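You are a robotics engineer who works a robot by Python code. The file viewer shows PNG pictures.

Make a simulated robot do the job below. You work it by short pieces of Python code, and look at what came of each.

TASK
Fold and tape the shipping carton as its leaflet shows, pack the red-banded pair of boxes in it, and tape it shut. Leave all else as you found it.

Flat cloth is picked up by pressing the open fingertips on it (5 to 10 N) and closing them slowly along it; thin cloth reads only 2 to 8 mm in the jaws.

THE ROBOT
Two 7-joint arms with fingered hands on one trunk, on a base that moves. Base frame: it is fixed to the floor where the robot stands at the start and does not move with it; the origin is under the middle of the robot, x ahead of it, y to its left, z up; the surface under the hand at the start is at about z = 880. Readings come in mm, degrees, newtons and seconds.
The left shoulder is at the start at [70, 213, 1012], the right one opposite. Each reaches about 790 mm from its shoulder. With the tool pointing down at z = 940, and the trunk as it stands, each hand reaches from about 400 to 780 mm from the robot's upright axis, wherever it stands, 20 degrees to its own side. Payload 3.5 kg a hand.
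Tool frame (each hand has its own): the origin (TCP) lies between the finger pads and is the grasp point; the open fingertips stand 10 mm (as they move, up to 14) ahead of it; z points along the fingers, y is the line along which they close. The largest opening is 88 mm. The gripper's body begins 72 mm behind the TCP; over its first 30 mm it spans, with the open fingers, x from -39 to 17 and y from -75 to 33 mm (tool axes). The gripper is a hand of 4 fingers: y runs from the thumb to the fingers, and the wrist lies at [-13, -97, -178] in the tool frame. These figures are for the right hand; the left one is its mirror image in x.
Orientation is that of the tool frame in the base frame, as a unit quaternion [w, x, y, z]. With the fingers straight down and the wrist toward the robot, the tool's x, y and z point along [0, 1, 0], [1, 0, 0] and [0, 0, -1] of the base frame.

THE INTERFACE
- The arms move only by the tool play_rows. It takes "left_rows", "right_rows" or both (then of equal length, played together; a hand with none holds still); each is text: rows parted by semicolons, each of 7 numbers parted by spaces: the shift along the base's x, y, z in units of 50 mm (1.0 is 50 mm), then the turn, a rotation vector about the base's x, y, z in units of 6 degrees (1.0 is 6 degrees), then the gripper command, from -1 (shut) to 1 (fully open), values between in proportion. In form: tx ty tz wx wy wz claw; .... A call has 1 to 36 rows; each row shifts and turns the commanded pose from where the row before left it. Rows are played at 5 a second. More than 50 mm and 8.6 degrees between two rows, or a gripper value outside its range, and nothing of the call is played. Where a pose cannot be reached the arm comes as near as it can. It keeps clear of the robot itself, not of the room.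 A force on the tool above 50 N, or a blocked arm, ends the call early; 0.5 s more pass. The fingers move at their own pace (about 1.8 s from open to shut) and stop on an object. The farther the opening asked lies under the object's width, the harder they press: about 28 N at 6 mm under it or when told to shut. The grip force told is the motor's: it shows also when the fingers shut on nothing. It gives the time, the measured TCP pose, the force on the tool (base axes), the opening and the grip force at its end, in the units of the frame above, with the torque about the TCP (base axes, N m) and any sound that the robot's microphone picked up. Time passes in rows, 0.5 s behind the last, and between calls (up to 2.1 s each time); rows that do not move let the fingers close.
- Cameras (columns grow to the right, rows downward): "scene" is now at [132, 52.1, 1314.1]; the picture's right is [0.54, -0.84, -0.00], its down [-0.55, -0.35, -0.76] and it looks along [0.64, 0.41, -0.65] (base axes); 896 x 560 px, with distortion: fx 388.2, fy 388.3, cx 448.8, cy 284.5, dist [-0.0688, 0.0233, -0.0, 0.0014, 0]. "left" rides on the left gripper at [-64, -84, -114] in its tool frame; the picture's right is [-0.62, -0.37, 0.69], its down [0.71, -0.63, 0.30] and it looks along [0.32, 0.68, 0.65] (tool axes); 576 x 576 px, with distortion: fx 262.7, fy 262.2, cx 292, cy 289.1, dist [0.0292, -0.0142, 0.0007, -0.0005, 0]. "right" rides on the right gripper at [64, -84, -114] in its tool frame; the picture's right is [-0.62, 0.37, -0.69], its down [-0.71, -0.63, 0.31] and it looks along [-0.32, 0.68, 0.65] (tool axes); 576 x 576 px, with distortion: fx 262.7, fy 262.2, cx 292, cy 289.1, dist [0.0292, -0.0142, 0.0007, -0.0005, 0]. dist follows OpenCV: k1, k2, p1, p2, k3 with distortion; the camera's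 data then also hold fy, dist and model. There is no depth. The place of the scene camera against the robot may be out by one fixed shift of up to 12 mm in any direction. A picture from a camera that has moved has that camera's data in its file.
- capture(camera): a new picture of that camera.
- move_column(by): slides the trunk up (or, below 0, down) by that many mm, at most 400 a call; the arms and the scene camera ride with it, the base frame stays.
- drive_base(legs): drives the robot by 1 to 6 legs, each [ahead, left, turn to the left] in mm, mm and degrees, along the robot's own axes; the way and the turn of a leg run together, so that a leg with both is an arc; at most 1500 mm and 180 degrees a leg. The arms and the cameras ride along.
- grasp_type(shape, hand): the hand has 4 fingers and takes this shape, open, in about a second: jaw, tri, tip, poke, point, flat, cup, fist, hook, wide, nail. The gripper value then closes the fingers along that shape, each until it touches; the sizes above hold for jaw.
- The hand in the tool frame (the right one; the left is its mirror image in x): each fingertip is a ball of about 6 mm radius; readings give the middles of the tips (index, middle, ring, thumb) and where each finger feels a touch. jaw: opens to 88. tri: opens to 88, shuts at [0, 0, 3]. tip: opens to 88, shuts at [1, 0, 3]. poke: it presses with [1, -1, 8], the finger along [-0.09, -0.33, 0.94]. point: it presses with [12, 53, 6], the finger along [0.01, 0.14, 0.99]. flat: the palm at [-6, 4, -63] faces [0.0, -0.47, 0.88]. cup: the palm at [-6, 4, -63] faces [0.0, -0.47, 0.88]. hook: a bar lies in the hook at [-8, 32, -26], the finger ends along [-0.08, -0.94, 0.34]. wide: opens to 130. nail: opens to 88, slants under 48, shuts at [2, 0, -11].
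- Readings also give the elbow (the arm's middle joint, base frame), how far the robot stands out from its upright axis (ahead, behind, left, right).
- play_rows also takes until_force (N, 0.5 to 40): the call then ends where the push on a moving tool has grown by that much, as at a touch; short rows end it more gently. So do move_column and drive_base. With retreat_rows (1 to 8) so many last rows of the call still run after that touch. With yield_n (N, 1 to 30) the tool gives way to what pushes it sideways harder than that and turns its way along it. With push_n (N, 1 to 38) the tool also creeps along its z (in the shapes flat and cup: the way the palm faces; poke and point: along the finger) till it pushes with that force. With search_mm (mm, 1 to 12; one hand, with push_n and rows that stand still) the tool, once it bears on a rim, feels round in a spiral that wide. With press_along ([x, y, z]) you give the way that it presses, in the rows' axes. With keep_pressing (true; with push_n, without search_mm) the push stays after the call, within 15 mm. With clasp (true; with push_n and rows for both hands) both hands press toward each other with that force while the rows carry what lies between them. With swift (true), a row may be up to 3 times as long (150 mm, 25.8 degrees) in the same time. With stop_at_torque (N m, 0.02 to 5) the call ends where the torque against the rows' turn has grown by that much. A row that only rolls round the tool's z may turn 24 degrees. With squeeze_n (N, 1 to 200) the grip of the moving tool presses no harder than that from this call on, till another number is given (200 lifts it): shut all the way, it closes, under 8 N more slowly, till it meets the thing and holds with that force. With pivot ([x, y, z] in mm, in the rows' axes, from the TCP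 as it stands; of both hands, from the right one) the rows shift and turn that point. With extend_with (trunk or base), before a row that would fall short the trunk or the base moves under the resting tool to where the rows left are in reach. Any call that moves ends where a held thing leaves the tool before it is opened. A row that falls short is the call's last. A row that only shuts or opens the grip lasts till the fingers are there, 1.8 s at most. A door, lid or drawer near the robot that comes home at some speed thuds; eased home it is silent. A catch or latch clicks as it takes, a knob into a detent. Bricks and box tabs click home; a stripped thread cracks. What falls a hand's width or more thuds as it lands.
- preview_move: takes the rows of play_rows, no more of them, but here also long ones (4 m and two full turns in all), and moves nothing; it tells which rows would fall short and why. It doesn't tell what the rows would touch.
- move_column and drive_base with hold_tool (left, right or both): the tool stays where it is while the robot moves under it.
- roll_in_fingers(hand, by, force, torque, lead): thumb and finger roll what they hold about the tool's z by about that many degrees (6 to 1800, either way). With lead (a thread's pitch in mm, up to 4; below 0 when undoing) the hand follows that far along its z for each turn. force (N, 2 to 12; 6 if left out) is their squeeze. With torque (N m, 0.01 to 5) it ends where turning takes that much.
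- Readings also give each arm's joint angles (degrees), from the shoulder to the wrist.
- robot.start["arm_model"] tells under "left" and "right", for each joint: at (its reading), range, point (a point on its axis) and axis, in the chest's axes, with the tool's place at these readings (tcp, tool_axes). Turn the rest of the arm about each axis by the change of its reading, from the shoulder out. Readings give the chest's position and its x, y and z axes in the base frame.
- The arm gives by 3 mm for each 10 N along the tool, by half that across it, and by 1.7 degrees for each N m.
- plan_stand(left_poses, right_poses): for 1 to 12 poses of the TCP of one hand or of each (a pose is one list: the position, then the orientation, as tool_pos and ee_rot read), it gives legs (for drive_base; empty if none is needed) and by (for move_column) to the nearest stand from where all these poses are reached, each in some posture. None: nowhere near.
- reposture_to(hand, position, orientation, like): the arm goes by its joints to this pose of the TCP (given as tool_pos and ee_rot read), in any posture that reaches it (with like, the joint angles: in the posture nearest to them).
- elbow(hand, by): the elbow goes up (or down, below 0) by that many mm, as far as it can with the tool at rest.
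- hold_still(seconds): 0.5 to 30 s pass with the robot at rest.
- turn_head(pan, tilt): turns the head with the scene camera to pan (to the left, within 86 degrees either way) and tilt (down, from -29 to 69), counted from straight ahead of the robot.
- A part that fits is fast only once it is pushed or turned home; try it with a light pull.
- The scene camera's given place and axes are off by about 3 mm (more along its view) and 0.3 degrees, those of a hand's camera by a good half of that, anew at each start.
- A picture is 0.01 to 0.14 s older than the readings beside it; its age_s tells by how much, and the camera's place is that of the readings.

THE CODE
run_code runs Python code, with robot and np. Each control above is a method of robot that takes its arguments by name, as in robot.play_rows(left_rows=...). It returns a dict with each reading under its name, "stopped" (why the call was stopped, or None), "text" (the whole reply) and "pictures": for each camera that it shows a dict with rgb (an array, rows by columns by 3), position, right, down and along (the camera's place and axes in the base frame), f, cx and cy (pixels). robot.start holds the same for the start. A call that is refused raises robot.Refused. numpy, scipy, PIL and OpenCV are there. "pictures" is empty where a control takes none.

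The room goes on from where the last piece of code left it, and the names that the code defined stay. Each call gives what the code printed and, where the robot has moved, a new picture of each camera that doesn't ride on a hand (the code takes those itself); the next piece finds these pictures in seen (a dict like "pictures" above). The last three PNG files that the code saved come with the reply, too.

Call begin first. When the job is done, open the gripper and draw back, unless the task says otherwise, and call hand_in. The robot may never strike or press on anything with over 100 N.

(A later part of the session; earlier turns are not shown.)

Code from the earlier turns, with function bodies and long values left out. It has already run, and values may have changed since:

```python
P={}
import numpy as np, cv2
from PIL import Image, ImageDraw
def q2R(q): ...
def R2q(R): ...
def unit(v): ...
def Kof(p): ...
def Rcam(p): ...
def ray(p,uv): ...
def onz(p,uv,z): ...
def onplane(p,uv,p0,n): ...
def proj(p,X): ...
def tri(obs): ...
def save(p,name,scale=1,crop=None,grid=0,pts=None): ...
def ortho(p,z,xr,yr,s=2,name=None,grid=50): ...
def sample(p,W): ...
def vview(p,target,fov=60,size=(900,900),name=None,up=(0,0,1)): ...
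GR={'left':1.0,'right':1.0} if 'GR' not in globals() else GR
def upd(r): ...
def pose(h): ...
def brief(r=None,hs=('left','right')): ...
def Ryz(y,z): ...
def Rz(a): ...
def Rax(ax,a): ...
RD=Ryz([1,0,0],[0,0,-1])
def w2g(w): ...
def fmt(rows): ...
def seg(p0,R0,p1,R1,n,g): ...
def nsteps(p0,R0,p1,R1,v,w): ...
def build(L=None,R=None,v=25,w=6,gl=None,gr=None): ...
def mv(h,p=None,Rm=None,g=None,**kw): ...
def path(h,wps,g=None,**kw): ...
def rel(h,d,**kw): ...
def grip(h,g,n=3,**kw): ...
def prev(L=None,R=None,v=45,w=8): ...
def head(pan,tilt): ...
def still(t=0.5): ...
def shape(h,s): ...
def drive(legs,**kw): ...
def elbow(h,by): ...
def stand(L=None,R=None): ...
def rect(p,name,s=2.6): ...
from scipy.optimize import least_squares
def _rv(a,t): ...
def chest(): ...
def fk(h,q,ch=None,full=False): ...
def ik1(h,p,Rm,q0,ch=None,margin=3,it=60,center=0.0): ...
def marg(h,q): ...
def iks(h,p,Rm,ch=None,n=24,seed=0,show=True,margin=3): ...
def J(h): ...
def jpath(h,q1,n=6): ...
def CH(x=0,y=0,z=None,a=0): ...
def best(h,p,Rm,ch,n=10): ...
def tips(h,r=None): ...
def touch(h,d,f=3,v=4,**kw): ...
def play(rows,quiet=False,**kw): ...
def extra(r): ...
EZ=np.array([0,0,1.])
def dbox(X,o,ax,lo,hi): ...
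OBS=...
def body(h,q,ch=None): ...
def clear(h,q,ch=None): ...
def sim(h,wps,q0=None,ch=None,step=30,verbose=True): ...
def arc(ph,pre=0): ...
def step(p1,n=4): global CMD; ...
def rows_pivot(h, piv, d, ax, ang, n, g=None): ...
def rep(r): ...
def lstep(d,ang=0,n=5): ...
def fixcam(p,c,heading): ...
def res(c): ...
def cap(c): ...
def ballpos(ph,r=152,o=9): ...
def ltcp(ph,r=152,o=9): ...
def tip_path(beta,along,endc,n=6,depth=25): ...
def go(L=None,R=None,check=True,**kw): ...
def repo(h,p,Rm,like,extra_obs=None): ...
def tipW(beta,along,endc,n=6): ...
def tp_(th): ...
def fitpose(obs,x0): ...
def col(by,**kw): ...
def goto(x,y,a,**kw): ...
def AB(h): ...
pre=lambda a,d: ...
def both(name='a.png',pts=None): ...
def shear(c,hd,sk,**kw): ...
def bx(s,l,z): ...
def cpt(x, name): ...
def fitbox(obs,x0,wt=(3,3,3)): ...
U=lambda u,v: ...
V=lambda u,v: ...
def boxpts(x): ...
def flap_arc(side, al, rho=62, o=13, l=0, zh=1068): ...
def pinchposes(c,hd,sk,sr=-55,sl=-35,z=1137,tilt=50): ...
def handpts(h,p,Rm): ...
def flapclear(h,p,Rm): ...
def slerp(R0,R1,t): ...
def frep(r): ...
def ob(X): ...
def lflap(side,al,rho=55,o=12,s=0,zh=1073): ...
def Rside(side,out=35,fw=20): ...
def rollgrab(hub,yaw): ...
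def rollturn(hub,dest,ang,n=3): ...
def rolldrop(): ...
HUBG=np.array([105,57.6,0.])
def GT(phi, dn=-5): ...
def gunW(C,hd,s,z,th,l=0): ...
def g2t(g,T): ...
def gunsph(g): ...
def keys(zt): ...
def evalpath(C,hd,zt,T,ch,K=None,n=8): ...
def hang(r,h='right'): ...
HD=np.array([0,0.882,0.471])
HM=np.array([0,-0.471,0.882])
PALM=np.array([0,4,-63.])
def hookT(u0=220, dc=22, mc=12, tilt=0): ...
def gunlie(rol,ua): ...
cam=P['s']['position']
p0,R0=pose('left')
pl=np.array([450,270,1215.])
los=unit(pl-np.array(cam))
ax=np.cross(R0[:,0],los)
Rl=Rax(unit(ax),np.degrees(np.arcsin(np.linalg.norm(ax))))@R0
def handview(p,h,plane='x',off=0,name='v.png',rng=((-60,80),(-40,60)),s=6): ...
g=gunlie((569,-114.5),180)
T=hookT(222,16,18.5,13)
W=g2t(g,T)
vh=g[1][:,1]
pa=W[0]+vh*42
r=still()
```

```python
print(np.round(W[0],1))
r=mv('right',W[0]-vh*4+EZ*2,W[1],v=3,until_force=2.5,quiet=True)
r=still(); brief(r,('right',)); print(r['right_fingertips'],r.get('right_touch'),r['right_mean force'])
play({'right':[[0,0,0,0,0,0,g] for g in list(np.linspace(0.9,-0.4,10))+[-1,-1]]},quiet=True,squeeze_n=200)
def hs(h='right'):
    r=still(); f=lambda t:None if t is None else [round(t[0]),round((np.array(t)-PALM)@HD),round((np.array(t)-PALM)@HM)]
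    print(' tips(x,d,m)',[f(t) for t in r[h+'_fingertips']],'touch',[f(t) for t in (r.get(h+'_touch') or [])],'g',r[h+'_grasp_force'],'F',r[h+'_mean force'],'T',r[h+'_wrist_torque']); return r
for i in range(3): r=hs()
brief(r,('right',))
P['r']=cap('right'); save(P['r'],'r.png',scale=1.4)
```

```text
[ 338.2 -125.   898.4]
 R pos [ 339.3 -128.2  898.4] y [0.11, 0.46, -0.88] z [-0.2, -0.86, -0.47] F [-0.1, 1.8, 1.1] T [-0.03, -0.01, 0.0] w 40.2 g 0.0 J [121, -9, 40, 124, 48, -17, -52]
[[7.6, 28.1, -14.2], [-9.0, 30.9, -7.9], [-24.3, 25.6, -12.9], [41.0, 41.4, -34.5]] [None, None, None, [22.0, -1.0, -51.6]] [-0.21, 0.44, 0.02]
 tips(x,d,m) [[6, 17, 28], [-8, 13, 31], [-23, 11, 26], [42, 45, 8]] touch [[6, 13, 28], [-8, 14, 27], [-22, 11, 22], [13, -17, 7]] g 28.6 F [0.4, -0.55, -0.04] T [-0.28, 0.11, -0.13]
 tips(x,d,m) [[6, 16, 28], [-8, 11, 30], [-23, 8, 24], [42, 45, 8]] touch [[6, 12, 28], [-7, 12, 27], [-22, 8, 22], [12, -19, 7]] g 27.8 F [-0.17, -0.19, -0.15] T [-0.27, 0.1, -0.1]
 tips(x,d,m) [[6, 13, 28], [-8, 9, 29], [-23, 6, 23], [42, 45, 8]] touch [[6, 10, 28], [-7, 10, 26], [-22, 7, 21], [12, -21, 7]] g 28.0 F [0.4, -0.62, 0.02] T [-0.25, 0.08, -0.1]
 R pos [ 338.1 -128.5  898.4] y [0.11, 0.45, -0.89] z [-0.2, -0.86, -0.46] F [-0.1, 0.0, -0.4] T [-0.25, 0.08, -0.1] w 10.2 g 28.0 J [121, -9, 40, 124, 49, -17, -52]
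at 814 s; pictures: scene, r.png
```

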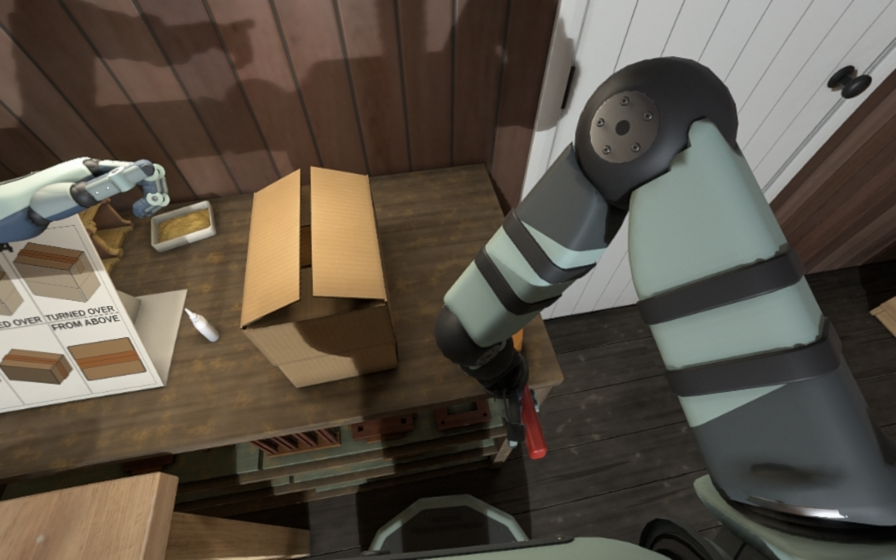

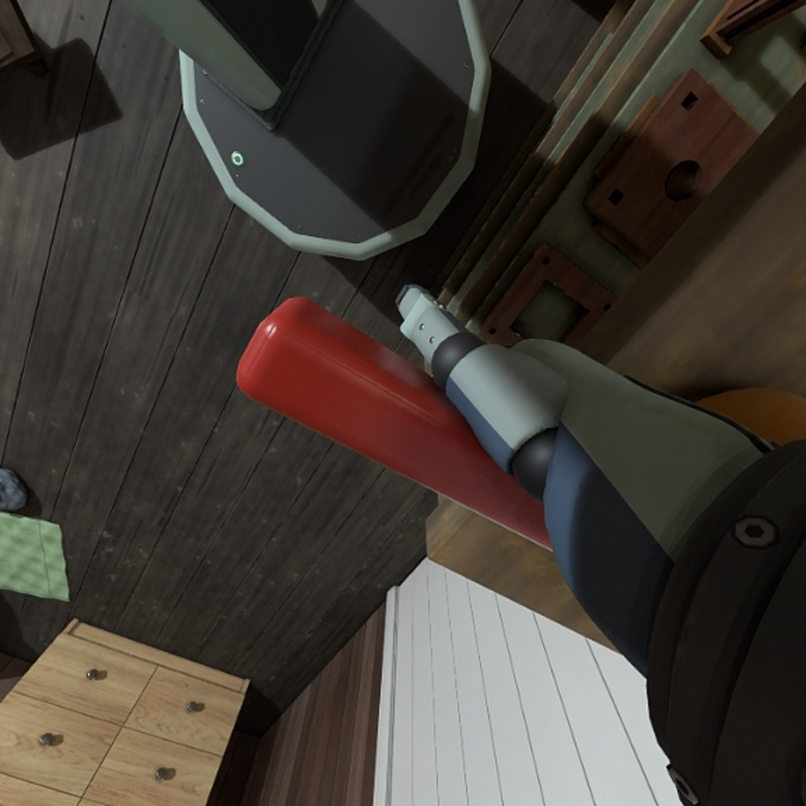

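```python
for i in range(6): r=hs()
P['r']=cap('right'); save(P['r'],'r.png',scale=1.4)
```

```text
tips(x,d,m) [[6, 12, 27], [-9, 8, 29], [-23, 5, 23], [42, 45, 8]] touch [[6, 9, 28], [-7, 7, 25], [-22, 6, 22], [10, -21, 6]] g 28.1 F [0.12, -0.29, -0.01] T [-0.24, 0.09, -0.12]
 tips(x,d,m) [[6, 12, 27], [-9, 6, 28], [-23, 4, 24], [42, 45, 8]] touch [[6, 7, 28], [-8, 7, 25], [-22, 4, 20], [10, -22, 6]] g 28.2 F [0.08, -0.53, -0.22] T [-0.24, 0.08, -0.12]
 tips(x,d,m) [[6, 11, 27], [-8, 6, 28], [-23, 3, 23], [42, 45, 8]] touch [[7, 7, 27], [-8, 6, 25], [-21, 4, 20], [10, -23, 5]] g 27.8 F [0.01, -0.18, 0.1] T [-0.25, 0.06, -0.09]
 tips(x,d,m) [[6, 11, 27], [-8, 6, 28], [-23, 3, 23], [42, 45, 8]] touch [[8, 7, 28], [-8, 7, 24], [-22, 5, 20], [10, -23, 5]] g 28.0 F [0.3, -0.66, 0.0] T [-0.21, 0.02, -0.12]
 tips(x,d,m) [[6, 11, 27], [-8, 6, 28], [-23, 3, 23], [42, 45, 8]] touch [[7, 7, 29], [-8, 7, 25], [-22, 3, 21], [8, -23, 6]] g 19.6 F [0.32, 0.02, -0.07] T [-0.25, 0.07, -0.12]
 tips(x,d,m) [[6, 11, 27], [-8, 6, 28], [-22, 3, 23], [42, 45, 8]] touch [[7, 7, 29], [-8, 7, 25], [-22, 3, 20], [9, -23, 5]] g 19.9 F [0.32, -0.21, 0.46] T [-0.28, 0.06, -0.06]
at 817 s; pictures: scene, r.png
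```

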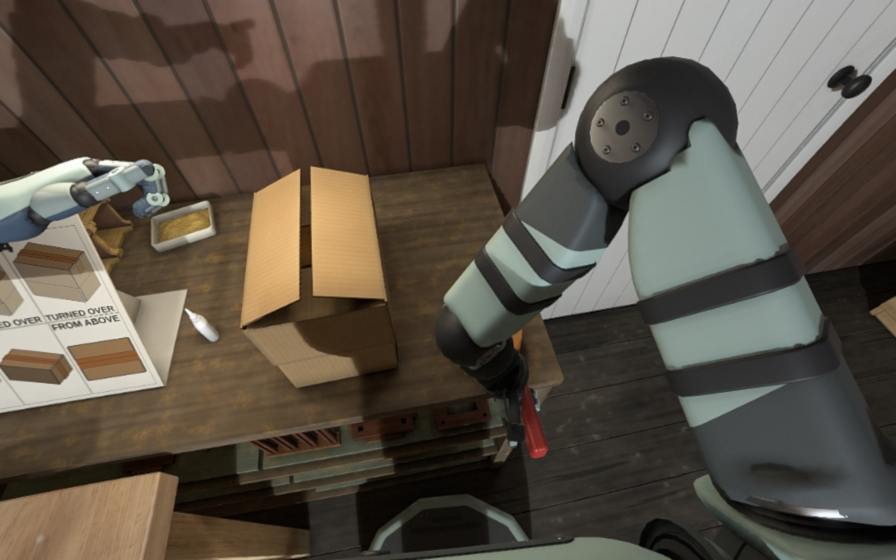

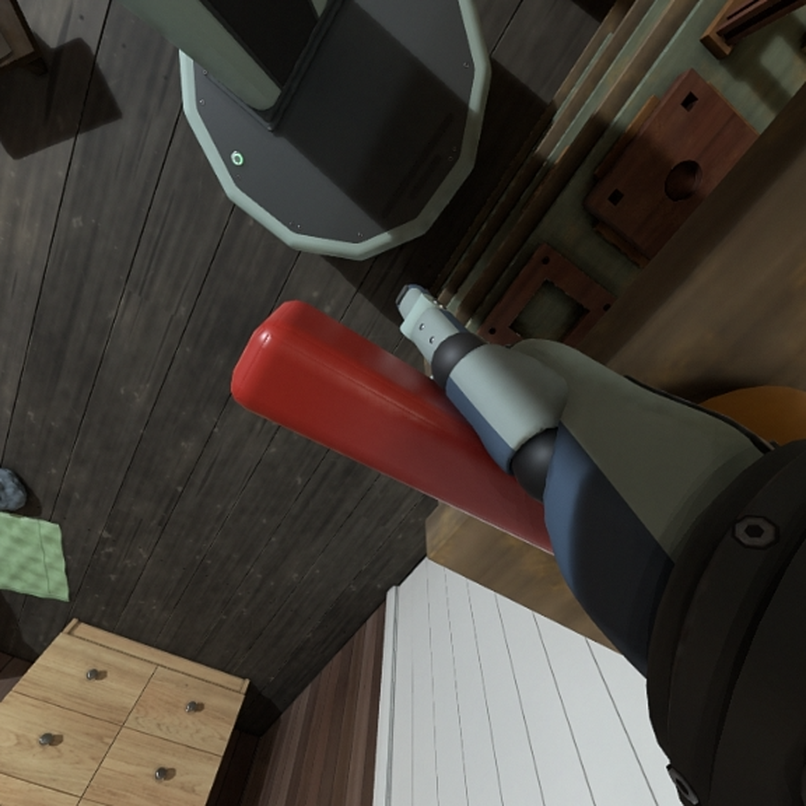

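```python
r=rel('right',(0,0,-27),v=3,until_force=4); hs()
play({'right':[[0,0,0,0,0,0,g] for g in np.linspace(-0.4,1,10)]},quiet=True); hs()
P['r']=cap('right'); save(P['r'],'r.png',scale=1.4); brief(still(),('right',))
```

```text
> right_touch: [[6.6, -4.6, -36.3], [-7.7, -4.4, -40.5], [-21.7, -5.5, -46.1], [12.9, -13.2, -64.3]]
   > stops so far: 2
 R pos [ 334.9 -129.6  872.5] y [0.11, 0.46, -0.88] z [-0.2, -0.86, -0.47] F [0.2, -0.5, -0.9] T [0.04, -0.16, -0.08] w 5.2 g 28.2 J [116, -10, 37, 122, 48, -13, -51]
 tips(x,d,m) [[6, 10, 26], [-9, 2, 27], [-22, -1, 23], [42, 45, 8]] touch [[7, 6, 26], [-8, 2, 24], [-23, -2, 20], [13, -17, 7]] g 28.2 F [-0.41, -0.43, -0.29] T [0.09, -0.16, -0.04]
 tips(x,d,m) [[7, 45, 32], [-8, 49, 37], [-23, 43, 33], [42, 46, 8]] touch [None, None, None, [10, -19, 9]] g 0.1 F [-0.14, 1.05, 0.53] T [-0.03, 0.02, 0.0]
 R pos [ 335.  -129.1  872.8] y [0.11, 0.46, -0.88] z [-0.2, -0.86, -0.47] F [0.1, 0.2, -0.1] T [-0.04, 0.0, 0.01] w 39.9 g 0.0 J [116, -10, 37, 122, 48, -14, -51]
at 825 s; pictures: scene, r.png
```

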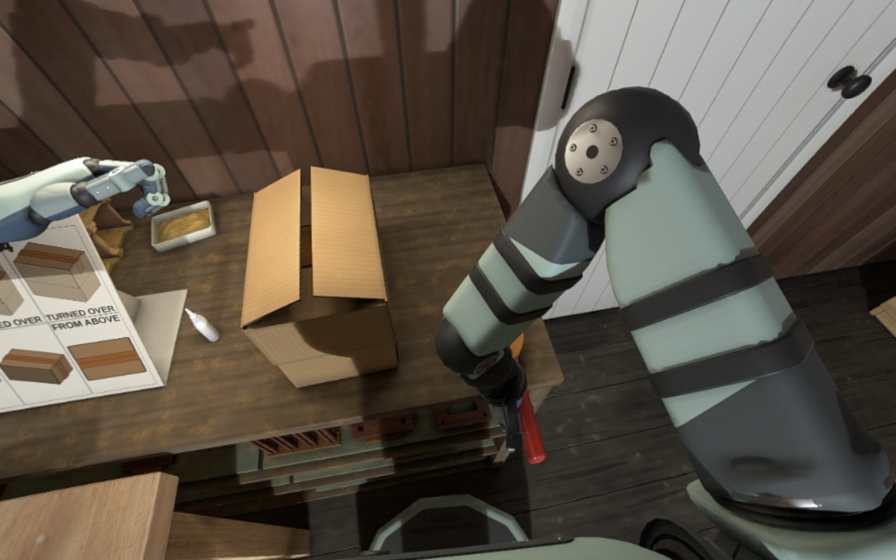

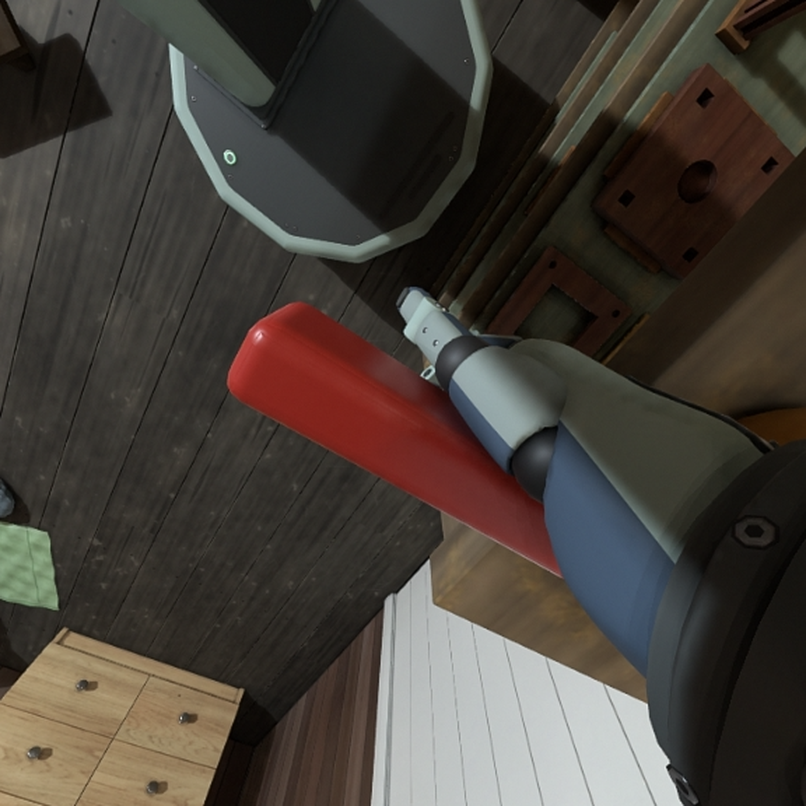

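```python
HN=1.5
def circ(c,r,n,k=40): return [np.array([c[0]+r*np.cos(a),c[1]+r*np.sin(a),n]) for a in np.linspace(0,2*np.pi,k)]
def gunlines():
    L=[]; cs=[[u,27.5+a*10.5,HN+b*17] for u in (168,293) for a in (-1,1) for b in (-1,1)]
    for i in range(8):
        for j in range(i):
            if sum(np.array(cs[i])!=np.array(cs[j]))==1: L.append([np.array(cs[i])+(np.array(cs[j])-np.array(cs[i]))*t for t in np.linspace(0,1,6)])
    L+= [circ(HUBG,54,-24),circ(HUBG,54,24),circ(HUBG,14,-29),circ((0,0),12,-25),circ((0,0),12,25),[np.array([11.8,26,-25.]),np.array([11.8,26,25.])]]
    return L
def gover(p,g,name,scale=1.4,crop=None):
    im=Image.fromarray(p['rgb']); x0=y0=0
    if crop: im=im.crop(crop); x0,y0=crop[:2]
    im=im.resize((int(im.width*scale),int(im.height*scale)),Image.BICUBIC); d=ImageDraw.Draw(im)
    for l in gunlines():
        X=g[0]+np.array(l)@g[1].T
        if ((X-np.array(p['position']))@np.array(p['along'])).min()<15: continue
        uv=(np.array(proj(p,X))+0.5-[x0,y0])*scale; d.line([tuple(a) for a in uv],fill=(0,255,0),width=1)
    if name: im.save(name)
    return im
def redmask(p):
    a=p['rgb'].astype(float); return (a[...,0]>1.9*a[...,1])&(a[...,0]>1.9*a[...,2])&(a[...,0]>45)
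P['s']=cap('scene'); g=gunlie((564,-114.5),181.5)
gover(P['r'],g,'r.png'); gover(P['s'],g,'s.png',4,(440,290,600,490))
```

```text
at 825 s; pictures: r.png, s.png
```

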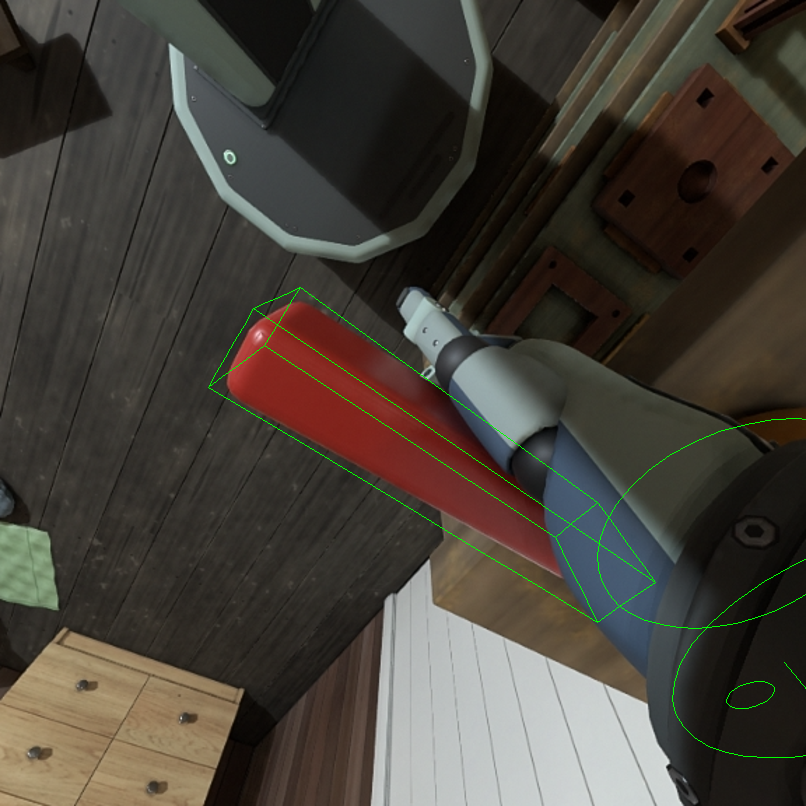

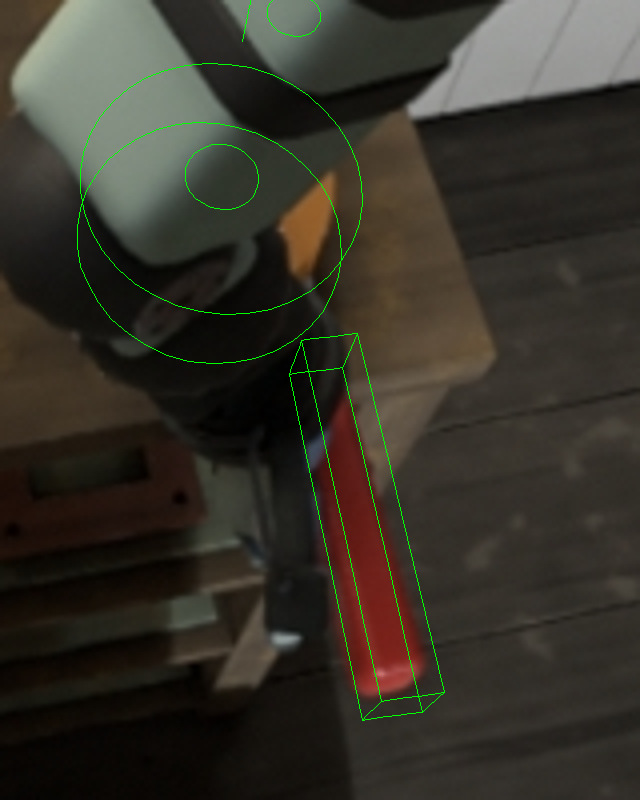

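```python
from scipy.spatial import ConvexHull
_sp=np.random.RandomState(0).randn(120,3); _sp/=np.linalg.norm(_sp,axis=1)[:,None]
def hpts(r=5,hw=10.5,hdp=17): return np.array([np.array([u,27.5+a*(hw-r),HN+b*(hdp-r)])+r*s for u in (168+r,293-r) for a in (-1,1) for b in (-1,1) for s in _sp])
HP=hpts()
def hulld(p,X,pts):
    uv=np.array(proj(p,X)); H=ConvexHull(uv).equations; return (pts@H[:,:2].T+H[:,2]).max(1)
def redge(p,seed,poly):
    m=redmask(p).astype(np.uint8); m=cv2.morphologyEx(m,cv2.MORPH_CLOSE,np.ones((3,3)))
    n,lab=cv2.connectedComponents(m); m=(lab==lab[seed[1],seed[0]]).astype(np.uint8)
    c=max(cv2.findContours(m,cv2.RETR_EXTERNAL,cv2.CHAIN_APPROX_NONE)[0],key=len)[:,0].astype(float)
    return np.array([q for q in c[::2] if cv2.pointPolygonTest(np.array(poly,np.float32),tuple(q),False)>0])
def inhand(g,h='right'):
    p0,R0=pose(h); M=np.array([[1,0,0],HD,HM])
    for u in (168,200,222,250,293):
        q=M@(R0.T@(g[0]+g[1]@np.array([u,27.5,HN])-p0)-PALM); print('  u',u,'xdm',np.round(q,1))
    print('  axes u,v,n in xdm',np.round((M@R0.T@g[1]).T,2).tolist())
E=redge(P['r'],(230,270),[(140,190),(290,190),(280,262),(330,335),(385,410),(140,410)])
def rs(x): g=gunlie(x[:2],x[2]); return hulld(P['r'],g[0]+HP@g[1].T,E)+0.5
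o=least_squares(rs,[567,-106,183],loss='soft_l1'); print(o.x,np.std(o.fun)); g=gunlie(o.x[:2],o.x[2]); inhand(g); GL=o.x
gover(P['r'],g,'r.png')
```

```text
[565.3 -97.3 185.2] 3.577926234053135
  u 168 xdm [-48.9  -9.6   0.8]
  u 200 xdm [-18.5  -9.6  10.9]
  u 222 xdm [ 2.3 -9.6 17.8]
  u 250 xdm [28.9 -9.5 26.6]
  u 293 xdm [69.8 -9.5 40.1]
  axes u,v,n in xdm [[0.95, 0.0, 0.31], [0.31, -0.0, -0.95], [-0.0, 1.0, -0.0]]
at 825 s; pictures: r.png
```

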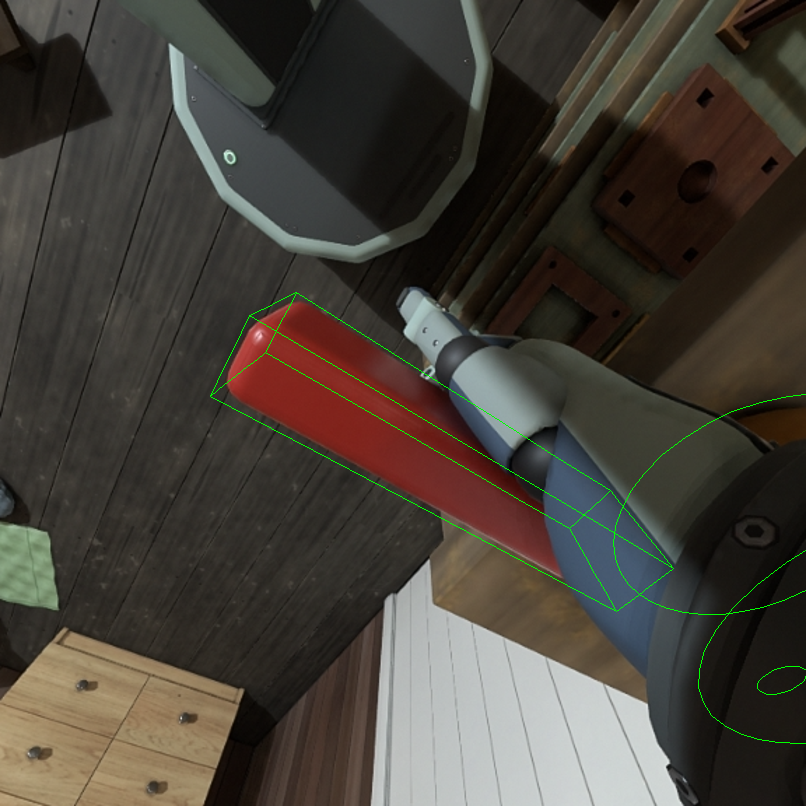

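```python
g=gunlie(GL[:2],GL[2]); vh=g[1][:,1]; uh=g[1][:,0]
W0=g2t(g,hookT(222,16,25,15)); W1=g2t(g,hookT(279,20,25,3)); W2=g2t(g,hookT(279,24,11,0))
print(np.round(W2[0])); sim('right',[W0,W1,W2])
path('right',[W0,W1],v=8,until_force=3,quiet=True); hs()
path('right',[W2],v=3,until_force=2.5,quiet=True); r=hs(); brief(r,('right',)); inhand(g)
P['r']=cap('right'); gover(P['r'],g,'r.png')
```

```text
[ 289. -141.  906.]
 sim right: err 0 margin 4 q [118, -11, 50, 140, 58, -5, -49] elb [ 386.  -99. 1318.] {'table': 41}
 tips(x,d,m) [[7, 45, 32], [-8, 49, 37], [-23, 43, 33], [42, 45, 7]] touch [] g 0.1 F [-0.4, 0.07, 0.19] T [-0.03, 0.02, -0.01]
 tips(x,d,m) [[6, 45, 32], [-8, 49, 37], [-23, 43, 33], [42, 45, 7]] touch [] g 0.1 F [0.05, 0.35, 0.25] T [0.0, -0.03, 0.01]
 R pos [ 289.  -140.9  906.9] y [-0.04, 0.47, -0.88] z [0.09, -0.88, -0.47] F [0.2, -0.6, 0.4] T [0.0, -0.03, 0.01] w 39.9 g 0.1 J [121, -14, 48, 141, 54, -5, -48]
  u 168 xdm [-111.5   25.1   12.4]
  u 200 xdm [-79.5  24.9  12.2]
  u 222 xdm [-57.5  24.8  12. ]
  u 250 xdm [-29.5  24.6  11.7]
  u 293 xdm [13.5 24.4 11.3]
  axes u,v,n in xdm [[1.0, -0.01, -0.01], [-0.01, -0.0, -1.0], [0.01, 1.0, -0.0]]
at 830 s; pictures: scene, r.png
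```

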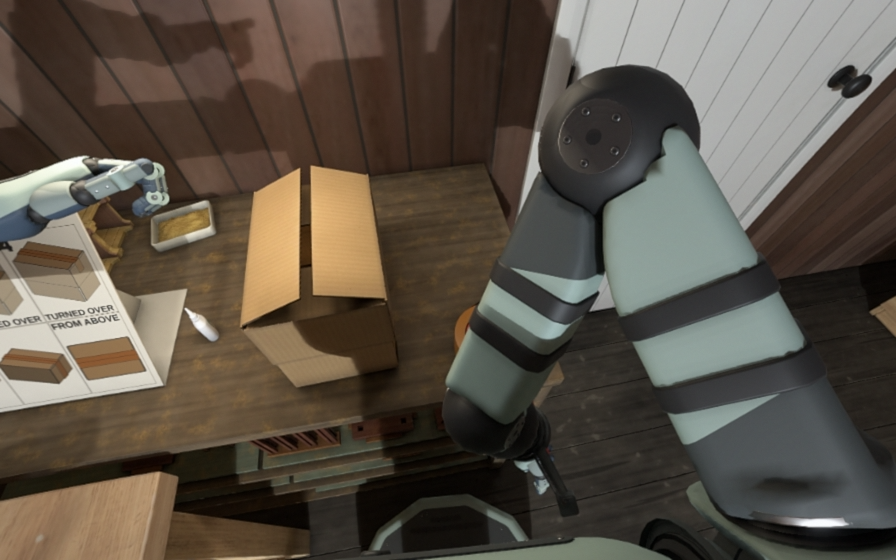

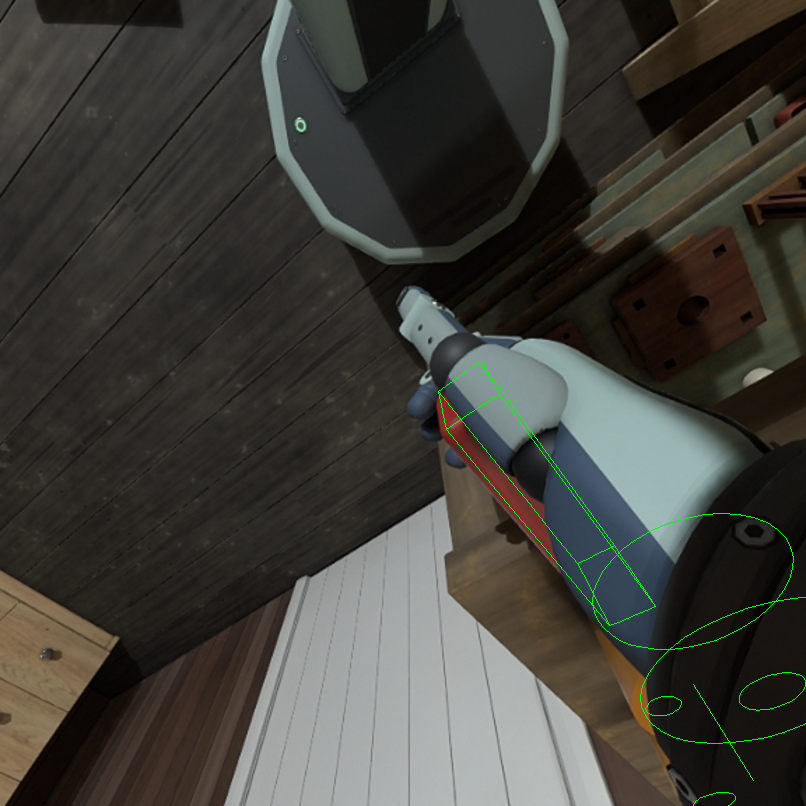

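```python
W2=g2t(g,hookT(277,24,6,0))
path('right',[W2],v=2,until_force=2.5,quiet=True); r=hs()
play({'right':[[0,0,0,0,0,0,g_] for g_ in list(np.linspace(0.9,-0.4,10))+[-1,-1]]},quiet=True)
for i in range(6): r=hs()
brief(r,('right',))
P['r']=cap('right'); gover(P['r'],g,'r.png')
```

```text
tips(x,d,m) [[7, 44, 32], [-8, 49, 37], [-24, 44, 33], [42, 45, 7]] touch [] g 0.0 F [0.0, 0.23, 0.02] T [-0.02, -0.04, 0.03]
 tips(x,d,m) [[6, 11, 25], [-8, 11, 26], [-23, 13, 26], [41, 45, 8]] touch [[6, 11, 21], [-8, 12, 22], [-25, 23, 1], [5, -14, -4]] g 28.2 F [0.06, 0.42, 0.1] T [0.01, -0.04, 0.15]
 tips(x,d,m) [[6, 8, 24], [-8, 10, 24], [-24, 11, 24], [41, 45, 8]] touch [[6, 9, 21], [-8, 10, 20], [-26, 23, 1], [4, -14, -4]] g 28.5 F [-0.63, 0.51, -0.22] T [0.1, -0.02, 0.22]
 tips(x,d,m) [[5, 6, 23], [-9, 9, 24], [-23, 10, 26], [41, 45, 8]] touch [[6, 8, 21], [-8, 9, 20], [-25, 22, 1], [5, -15, -4]] g 28.2 F [-0.94, 1.01, -0.07] T [0.02, -0.02, 0.2]
 tips(x,d,m) [[6, 6, 25], [-9, 7, 23], [-23, 10, 24], [42, 46, 7]] touch [[6, 6, 20], [-8, 8, 21], [-25, 21, 0], [5, -16, -3]] g 28.1 F [-0.51, 0.38, 0.42] T [0.04, -0.03, 0.22]
 tips(x,d,m) [[6, 5, 24], [-8, 6, 25], [-23, 9, 25], [42, 46, 7]] touch [[6, 5, 21], [-8, 7, 21], [-25, 21, 1], [5, -15, -3]] g 28.7 F [-0.72, 0.55, 0.03] T [0.01, -0.03, 0.23]
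 tips(x,d,m) [[6, 4, 23], [-8, 6, 25], [-23, 9, 25], [42, 46, 7]] touch [[6, 6, 20], [-8, 7, 21], [-25, 21, 1], [5, -16, -4]] g 28.3 F [-0.55, 0.68, 0.11] T [-0.01, 0.02, 0.22]
 R pos [ 291.3 -145.7  906.2] y [-0.04, 0.47, -0.88] z [0.08, -0.88, -0.48] F [-1.1, 1.3, 1.1] T [-0.01, 0.02, 0.22] w 6.0 g 28.3 J [121, -12, 47, 141, 54, -4, -49]
at 838 s; pictures: scene, r.png
```

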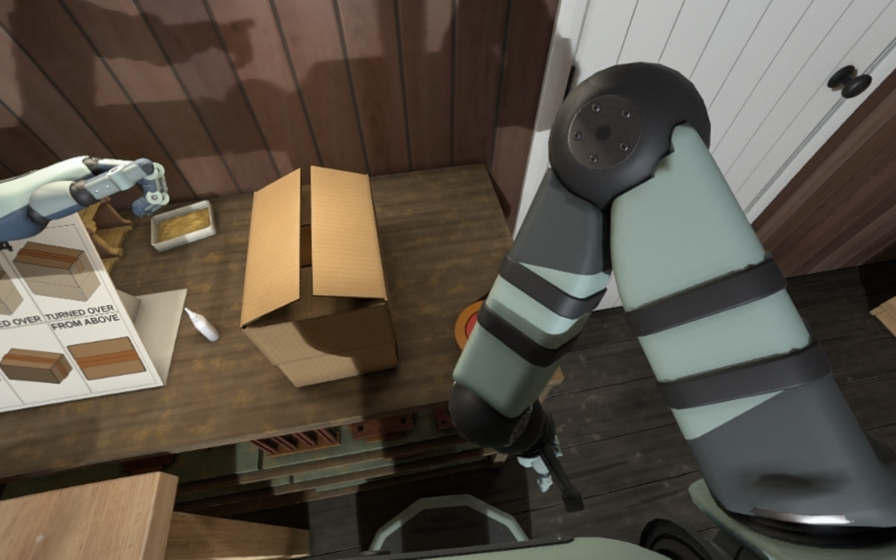

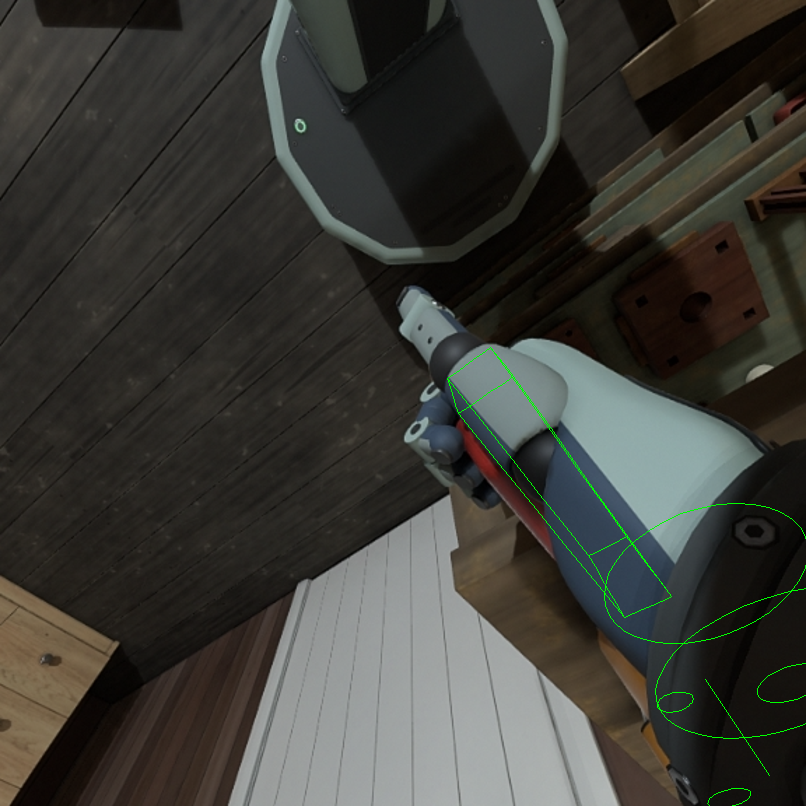

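```python
for i in range(2): r=hs()
for i in range(4):
    rel('right',(4,0,8),v=3,quiet=True); r=hs()
r=hs(); brief(r,('right',))
P['r']=cap('right'); save(P['r'],'r.png',1.4)
```

```text
tips(x,d,m) [[6, 4, 23], [-8, 6, 25], [-23, 9, 25], [42, 46, 7]] touch [[6, 5, 20], [-8, 8, 21], [-25, 21, 2], [5, -15, -4]] g 27.9 F [-0.66, 0.99, -0.09] T [0.02, -0.01, 0.23]
 tips(x,d,m) [[6, 4, 23], [-8, 6, 25], [-23, 9, 25], [42, 46, 7]] touch [[6, 5, 19], [-8, 8, 21], [-25, 21, 1], [5, -15, -3]] g 28.5 F [-0.8, 0.8, 0.01] T [0.03, -0.01, 0.23]
 tips(x,d,m) [[6, 2, 22], [-9, 5, 24], [-23, 9, 25], [42, 46, 7]] touch [[5, 3, 19], [-8, 7, 20], [-25, 22, 1], [3, -16, -4]] g 28.0 F [-0.34, 0.35, -1.63] T [-0.03, 0.14, 0.1]
 tips(x,d,m) [[6, 1, 22], [-8, 3, 23], [-23, 7, 25], [41, 45, 8]] touch [[6, 1, 19], [-9, 4, 19], [-25, 21, 1], [2, -18, -3]] g 27.8 F [-0.33, -0.37, -1.26] T [-0.02, 0.16, 0.13]
 tips(x,d,m) [[6, -1, 21], [-8, 2, 23], [-23, 7, 25], [41, 45, 8]] touch [[5, -1, 18], [-9, 4, 20], [-25, 21, 1], [2, -19, -3]] g 27.9 F [0.26, 0.3, -2.63] T [-0.23, 0.22, 0.11]
 tips(x,d,m) [[6, -2, 21], [-8, 2, 23], [-23, 7, 25], [41, 45, 7]] touch [[5, -1, 18], [-9, 2, 19], [-26, 21, 1], [1, -21, -4]] g 28.5 F [0.09, -0.19, -3.22] T [-0.29, 0.43, 0.06]
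 tips(x,d,m) [[6, -2, 21], [-8, 2, 23], [-23, 7, 25], [41, 45, 7]] touch [[5, -1, 18], [-8, 2, 18], [-25, 21, 2], [0, -20, -4]] g 28.6 F [-0.09, 0.09, -3.45] T [-0.27, 0.43, 0.03]
 R pos [ 306.4 -146.5  938.6] y [-0.05, 0.47, -0.88] z [0.08, -0.88, -0.48] F [-0.2, 0.7, -3.0] T [-0.27, 0.43, 0.03] w 2.7 g 28.6 J [127, -7, 50, 141, 55, -10, -54]
at 846 s; pictures: scene, r.png
```

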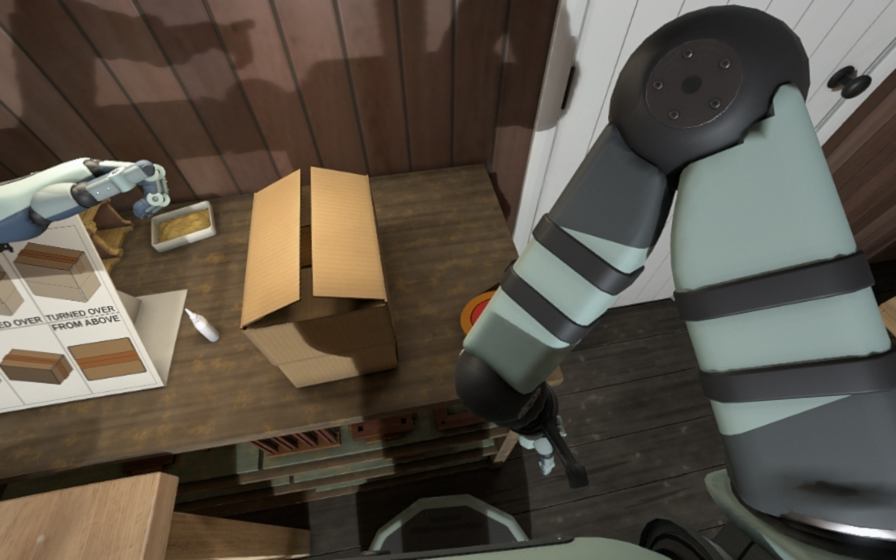

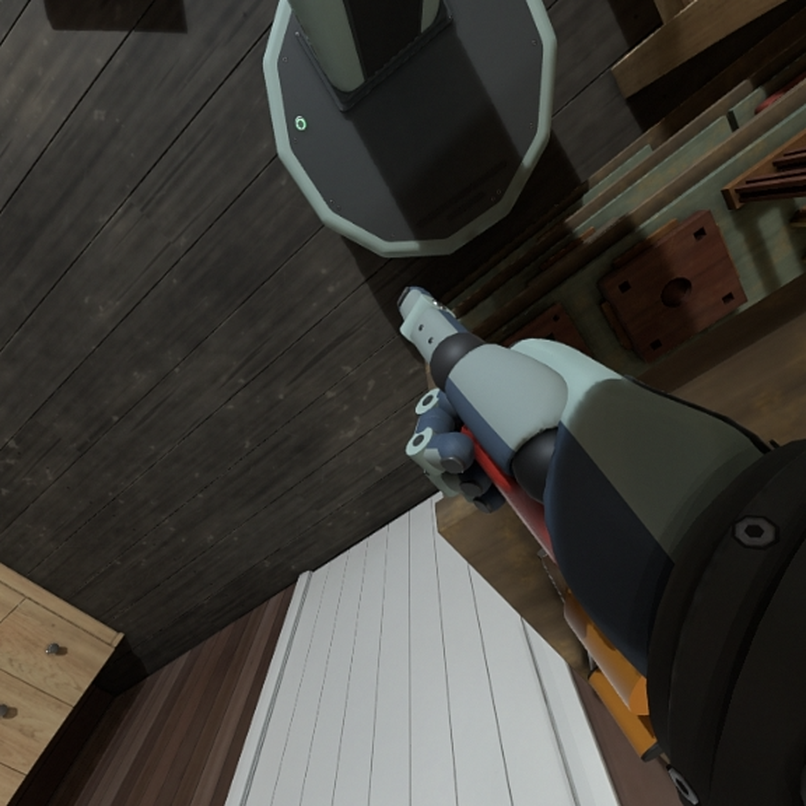

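```python
r=rel('right',(-4,0,-40),v=4,until_force=6,quiet=True); r=hs(); brief(r,('right',))
p0,R0=pose('right'); piv=p0+R0@PALM
for a in (4,-4,0):
    mv('right',piv+Rz(a)@(p0-piv),Rz(a)@R0,w=2,quiet=True); r=hs()
P['r']=cap('right'); save(P['r'],'r.png',1.4); print(OBS['shelf'])
```

```text
tips(x,d,m) [[5, -3, 20], [-9, 1, 22], [-22, 3, 24], [41, 44, 8]] touch [[5, -3, 17], [-9, 2, 19], [-22, 3, 22], [2, -19, -3]] g 28.0 F [-1.12, -0.1, 1.04] T [0.14, -0.33, 0.05]
 R pos [ 302.6 -147.4  900.8] y [-0.03, 0.48, -0.88] z [0.09, -0.87, -0.48] F [-1.2, -0.3, 1.2] T [0.14, -0.33, 0.05] w 1.7 g 28.0 J [119, -12, 45, 139, 54, -3, -52]
 tips(x,d,m) [[6, -3, 19], [-9, 1, 22], [-22, 3, 24], [41, 44, 8]] touch [[5, -2, 17], [-9, 0, 19], [-24, 3, 21], [1, -21, -4]] g 28.0 F [0.29, -0.8, 0.22] T [0.05, -0.18, -0.2]
 tips(x,d,m) [[5, -3, 21], [-9, 0, 22], [-21, 1, 22], [41, 44, 8]] touch [[4, -2, 17], [-10, 1, 19], [-25, 16, -1], [1, -21, -4]] g 28.4 F [0.0, 0.75, -0.21] T [0.1, -0.17, 0.25]
 tips(x,d,m) [[5, -3, 20], [-9, 0, 22], [-22, 1, 23], [41, 44, 8]] touch [[5, -2, 17], [-9, 0, 18], [-22, 2, 19], [0, -19, -4]] g 27.5 F [-0.69, -0.84, -0.03] T [0.04, -0.16, -0.08]
(array([ 547.8, -164.3, 1400. ]), [array([1. , 0.1, 0. ]), array([-0.1,  1. ,  0. ]), array([0., 0., 1.])], (0, 0, 0), (450, 1300, 400))
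at 853 s; pictures: scene, r.png
```

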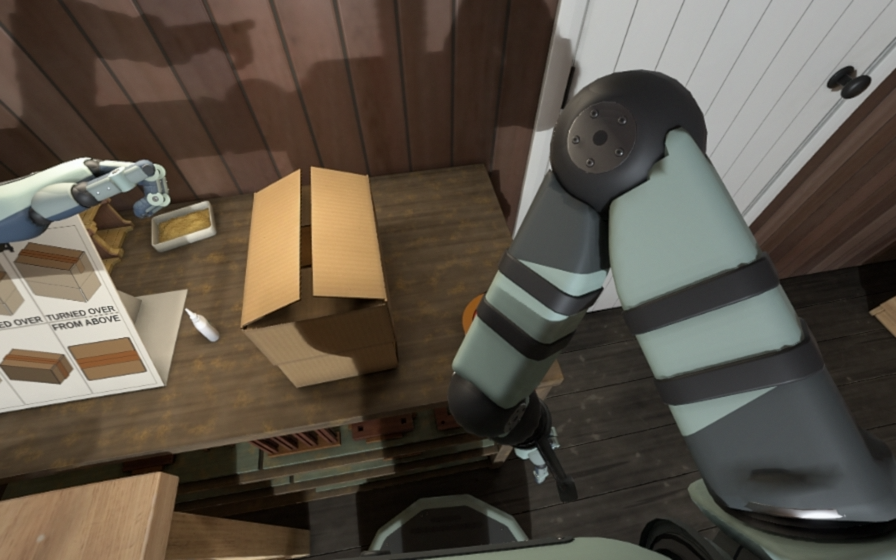

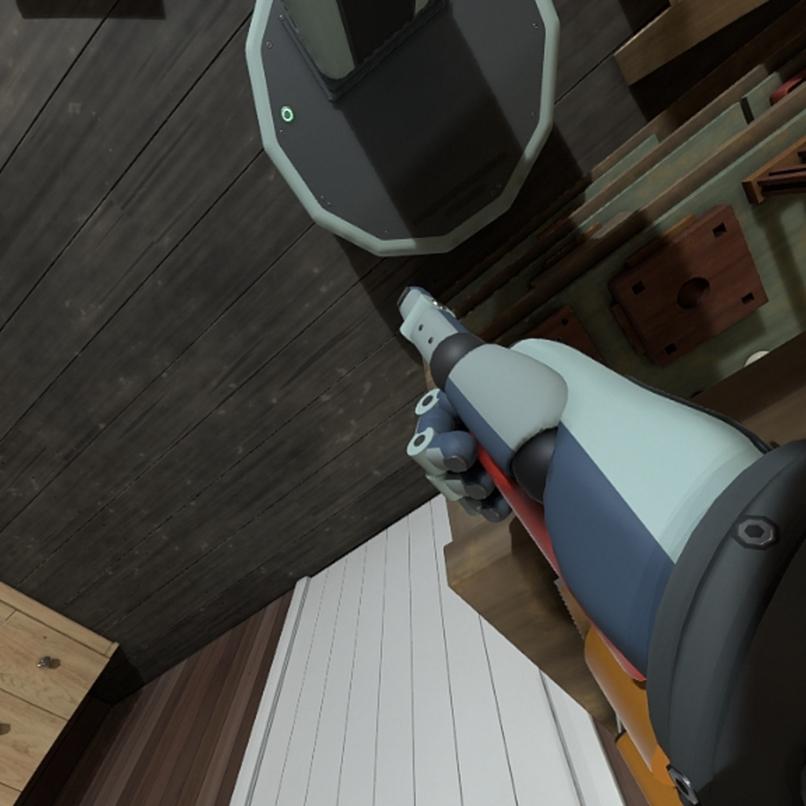

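```python
r=rel('right',(0,0,-8),v=3,until_force=4,quiet=True); hs()
play({'right':[[0,0,0,0,0,0,g_] for g_ in np.linspace(-0.8,1,12)]},quiet=True); hs()
p0,R0=pose('right'); vh=np.array([-0.09,1,0])
path('right',[(p0+vh*12,R0),(p0+vh*50+np.array([15,0,0]),R0),(p0+vh*50+np.array([40,0,110]),R0)],v=8,until_force=3,quiet=True)
W=(np.array([385,-88,1000.]),Rz(95)@RD); sim('right',[W]); path('right',[W],quiet=True)
shape('right','jaw'); GR['right']=1; brief(still(),('right',))
P['r']=cap('right'); P['s']=cap('scene'); g=gunlie((581,-97),185)
gover(P['r'],g,'r.png'); gover(P['s'],g,'s.png',4,(420,250,600,490))
```

```text
tips(x,d,m) [[5, -3, 20], [-9, 0, 22], [-22, 0, 23], [41, 44, 8]] touch [[5, -2, 17], [-9, 0, 18], [-22, 0, 20], [2, -21, -4]] g 27.3 F [-1.24, -0.32, 0.96] T [0.11, -0.31, -0.04]
 tips(x,d,m) [[6, 44, 31], [-9, 50, 36], [-22, 43, 34], [42, 46, 7]] touch [] g 0.0 F [0.05, 0.02, -0.03] T [-0.02, 0.01, 0.0]
 sim right: err 0 margin 6 q [125, 57, 55, 134, 37, -22, -103] elb [ 280. -412. 1290.] {}
 R pos [385.9 -88.5 998.5] y [-0.08, 1.0, -0.01] z [0.0, -0.01, -1.0] F [0.1, 1.5, -0.5] T [0.0, -0.01, 0.03] w 81.5 g 0.0 J [128, 56, 51, 134, 35, -21, -102]
at 870 s; pictures: scene, r.png, s.png
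```

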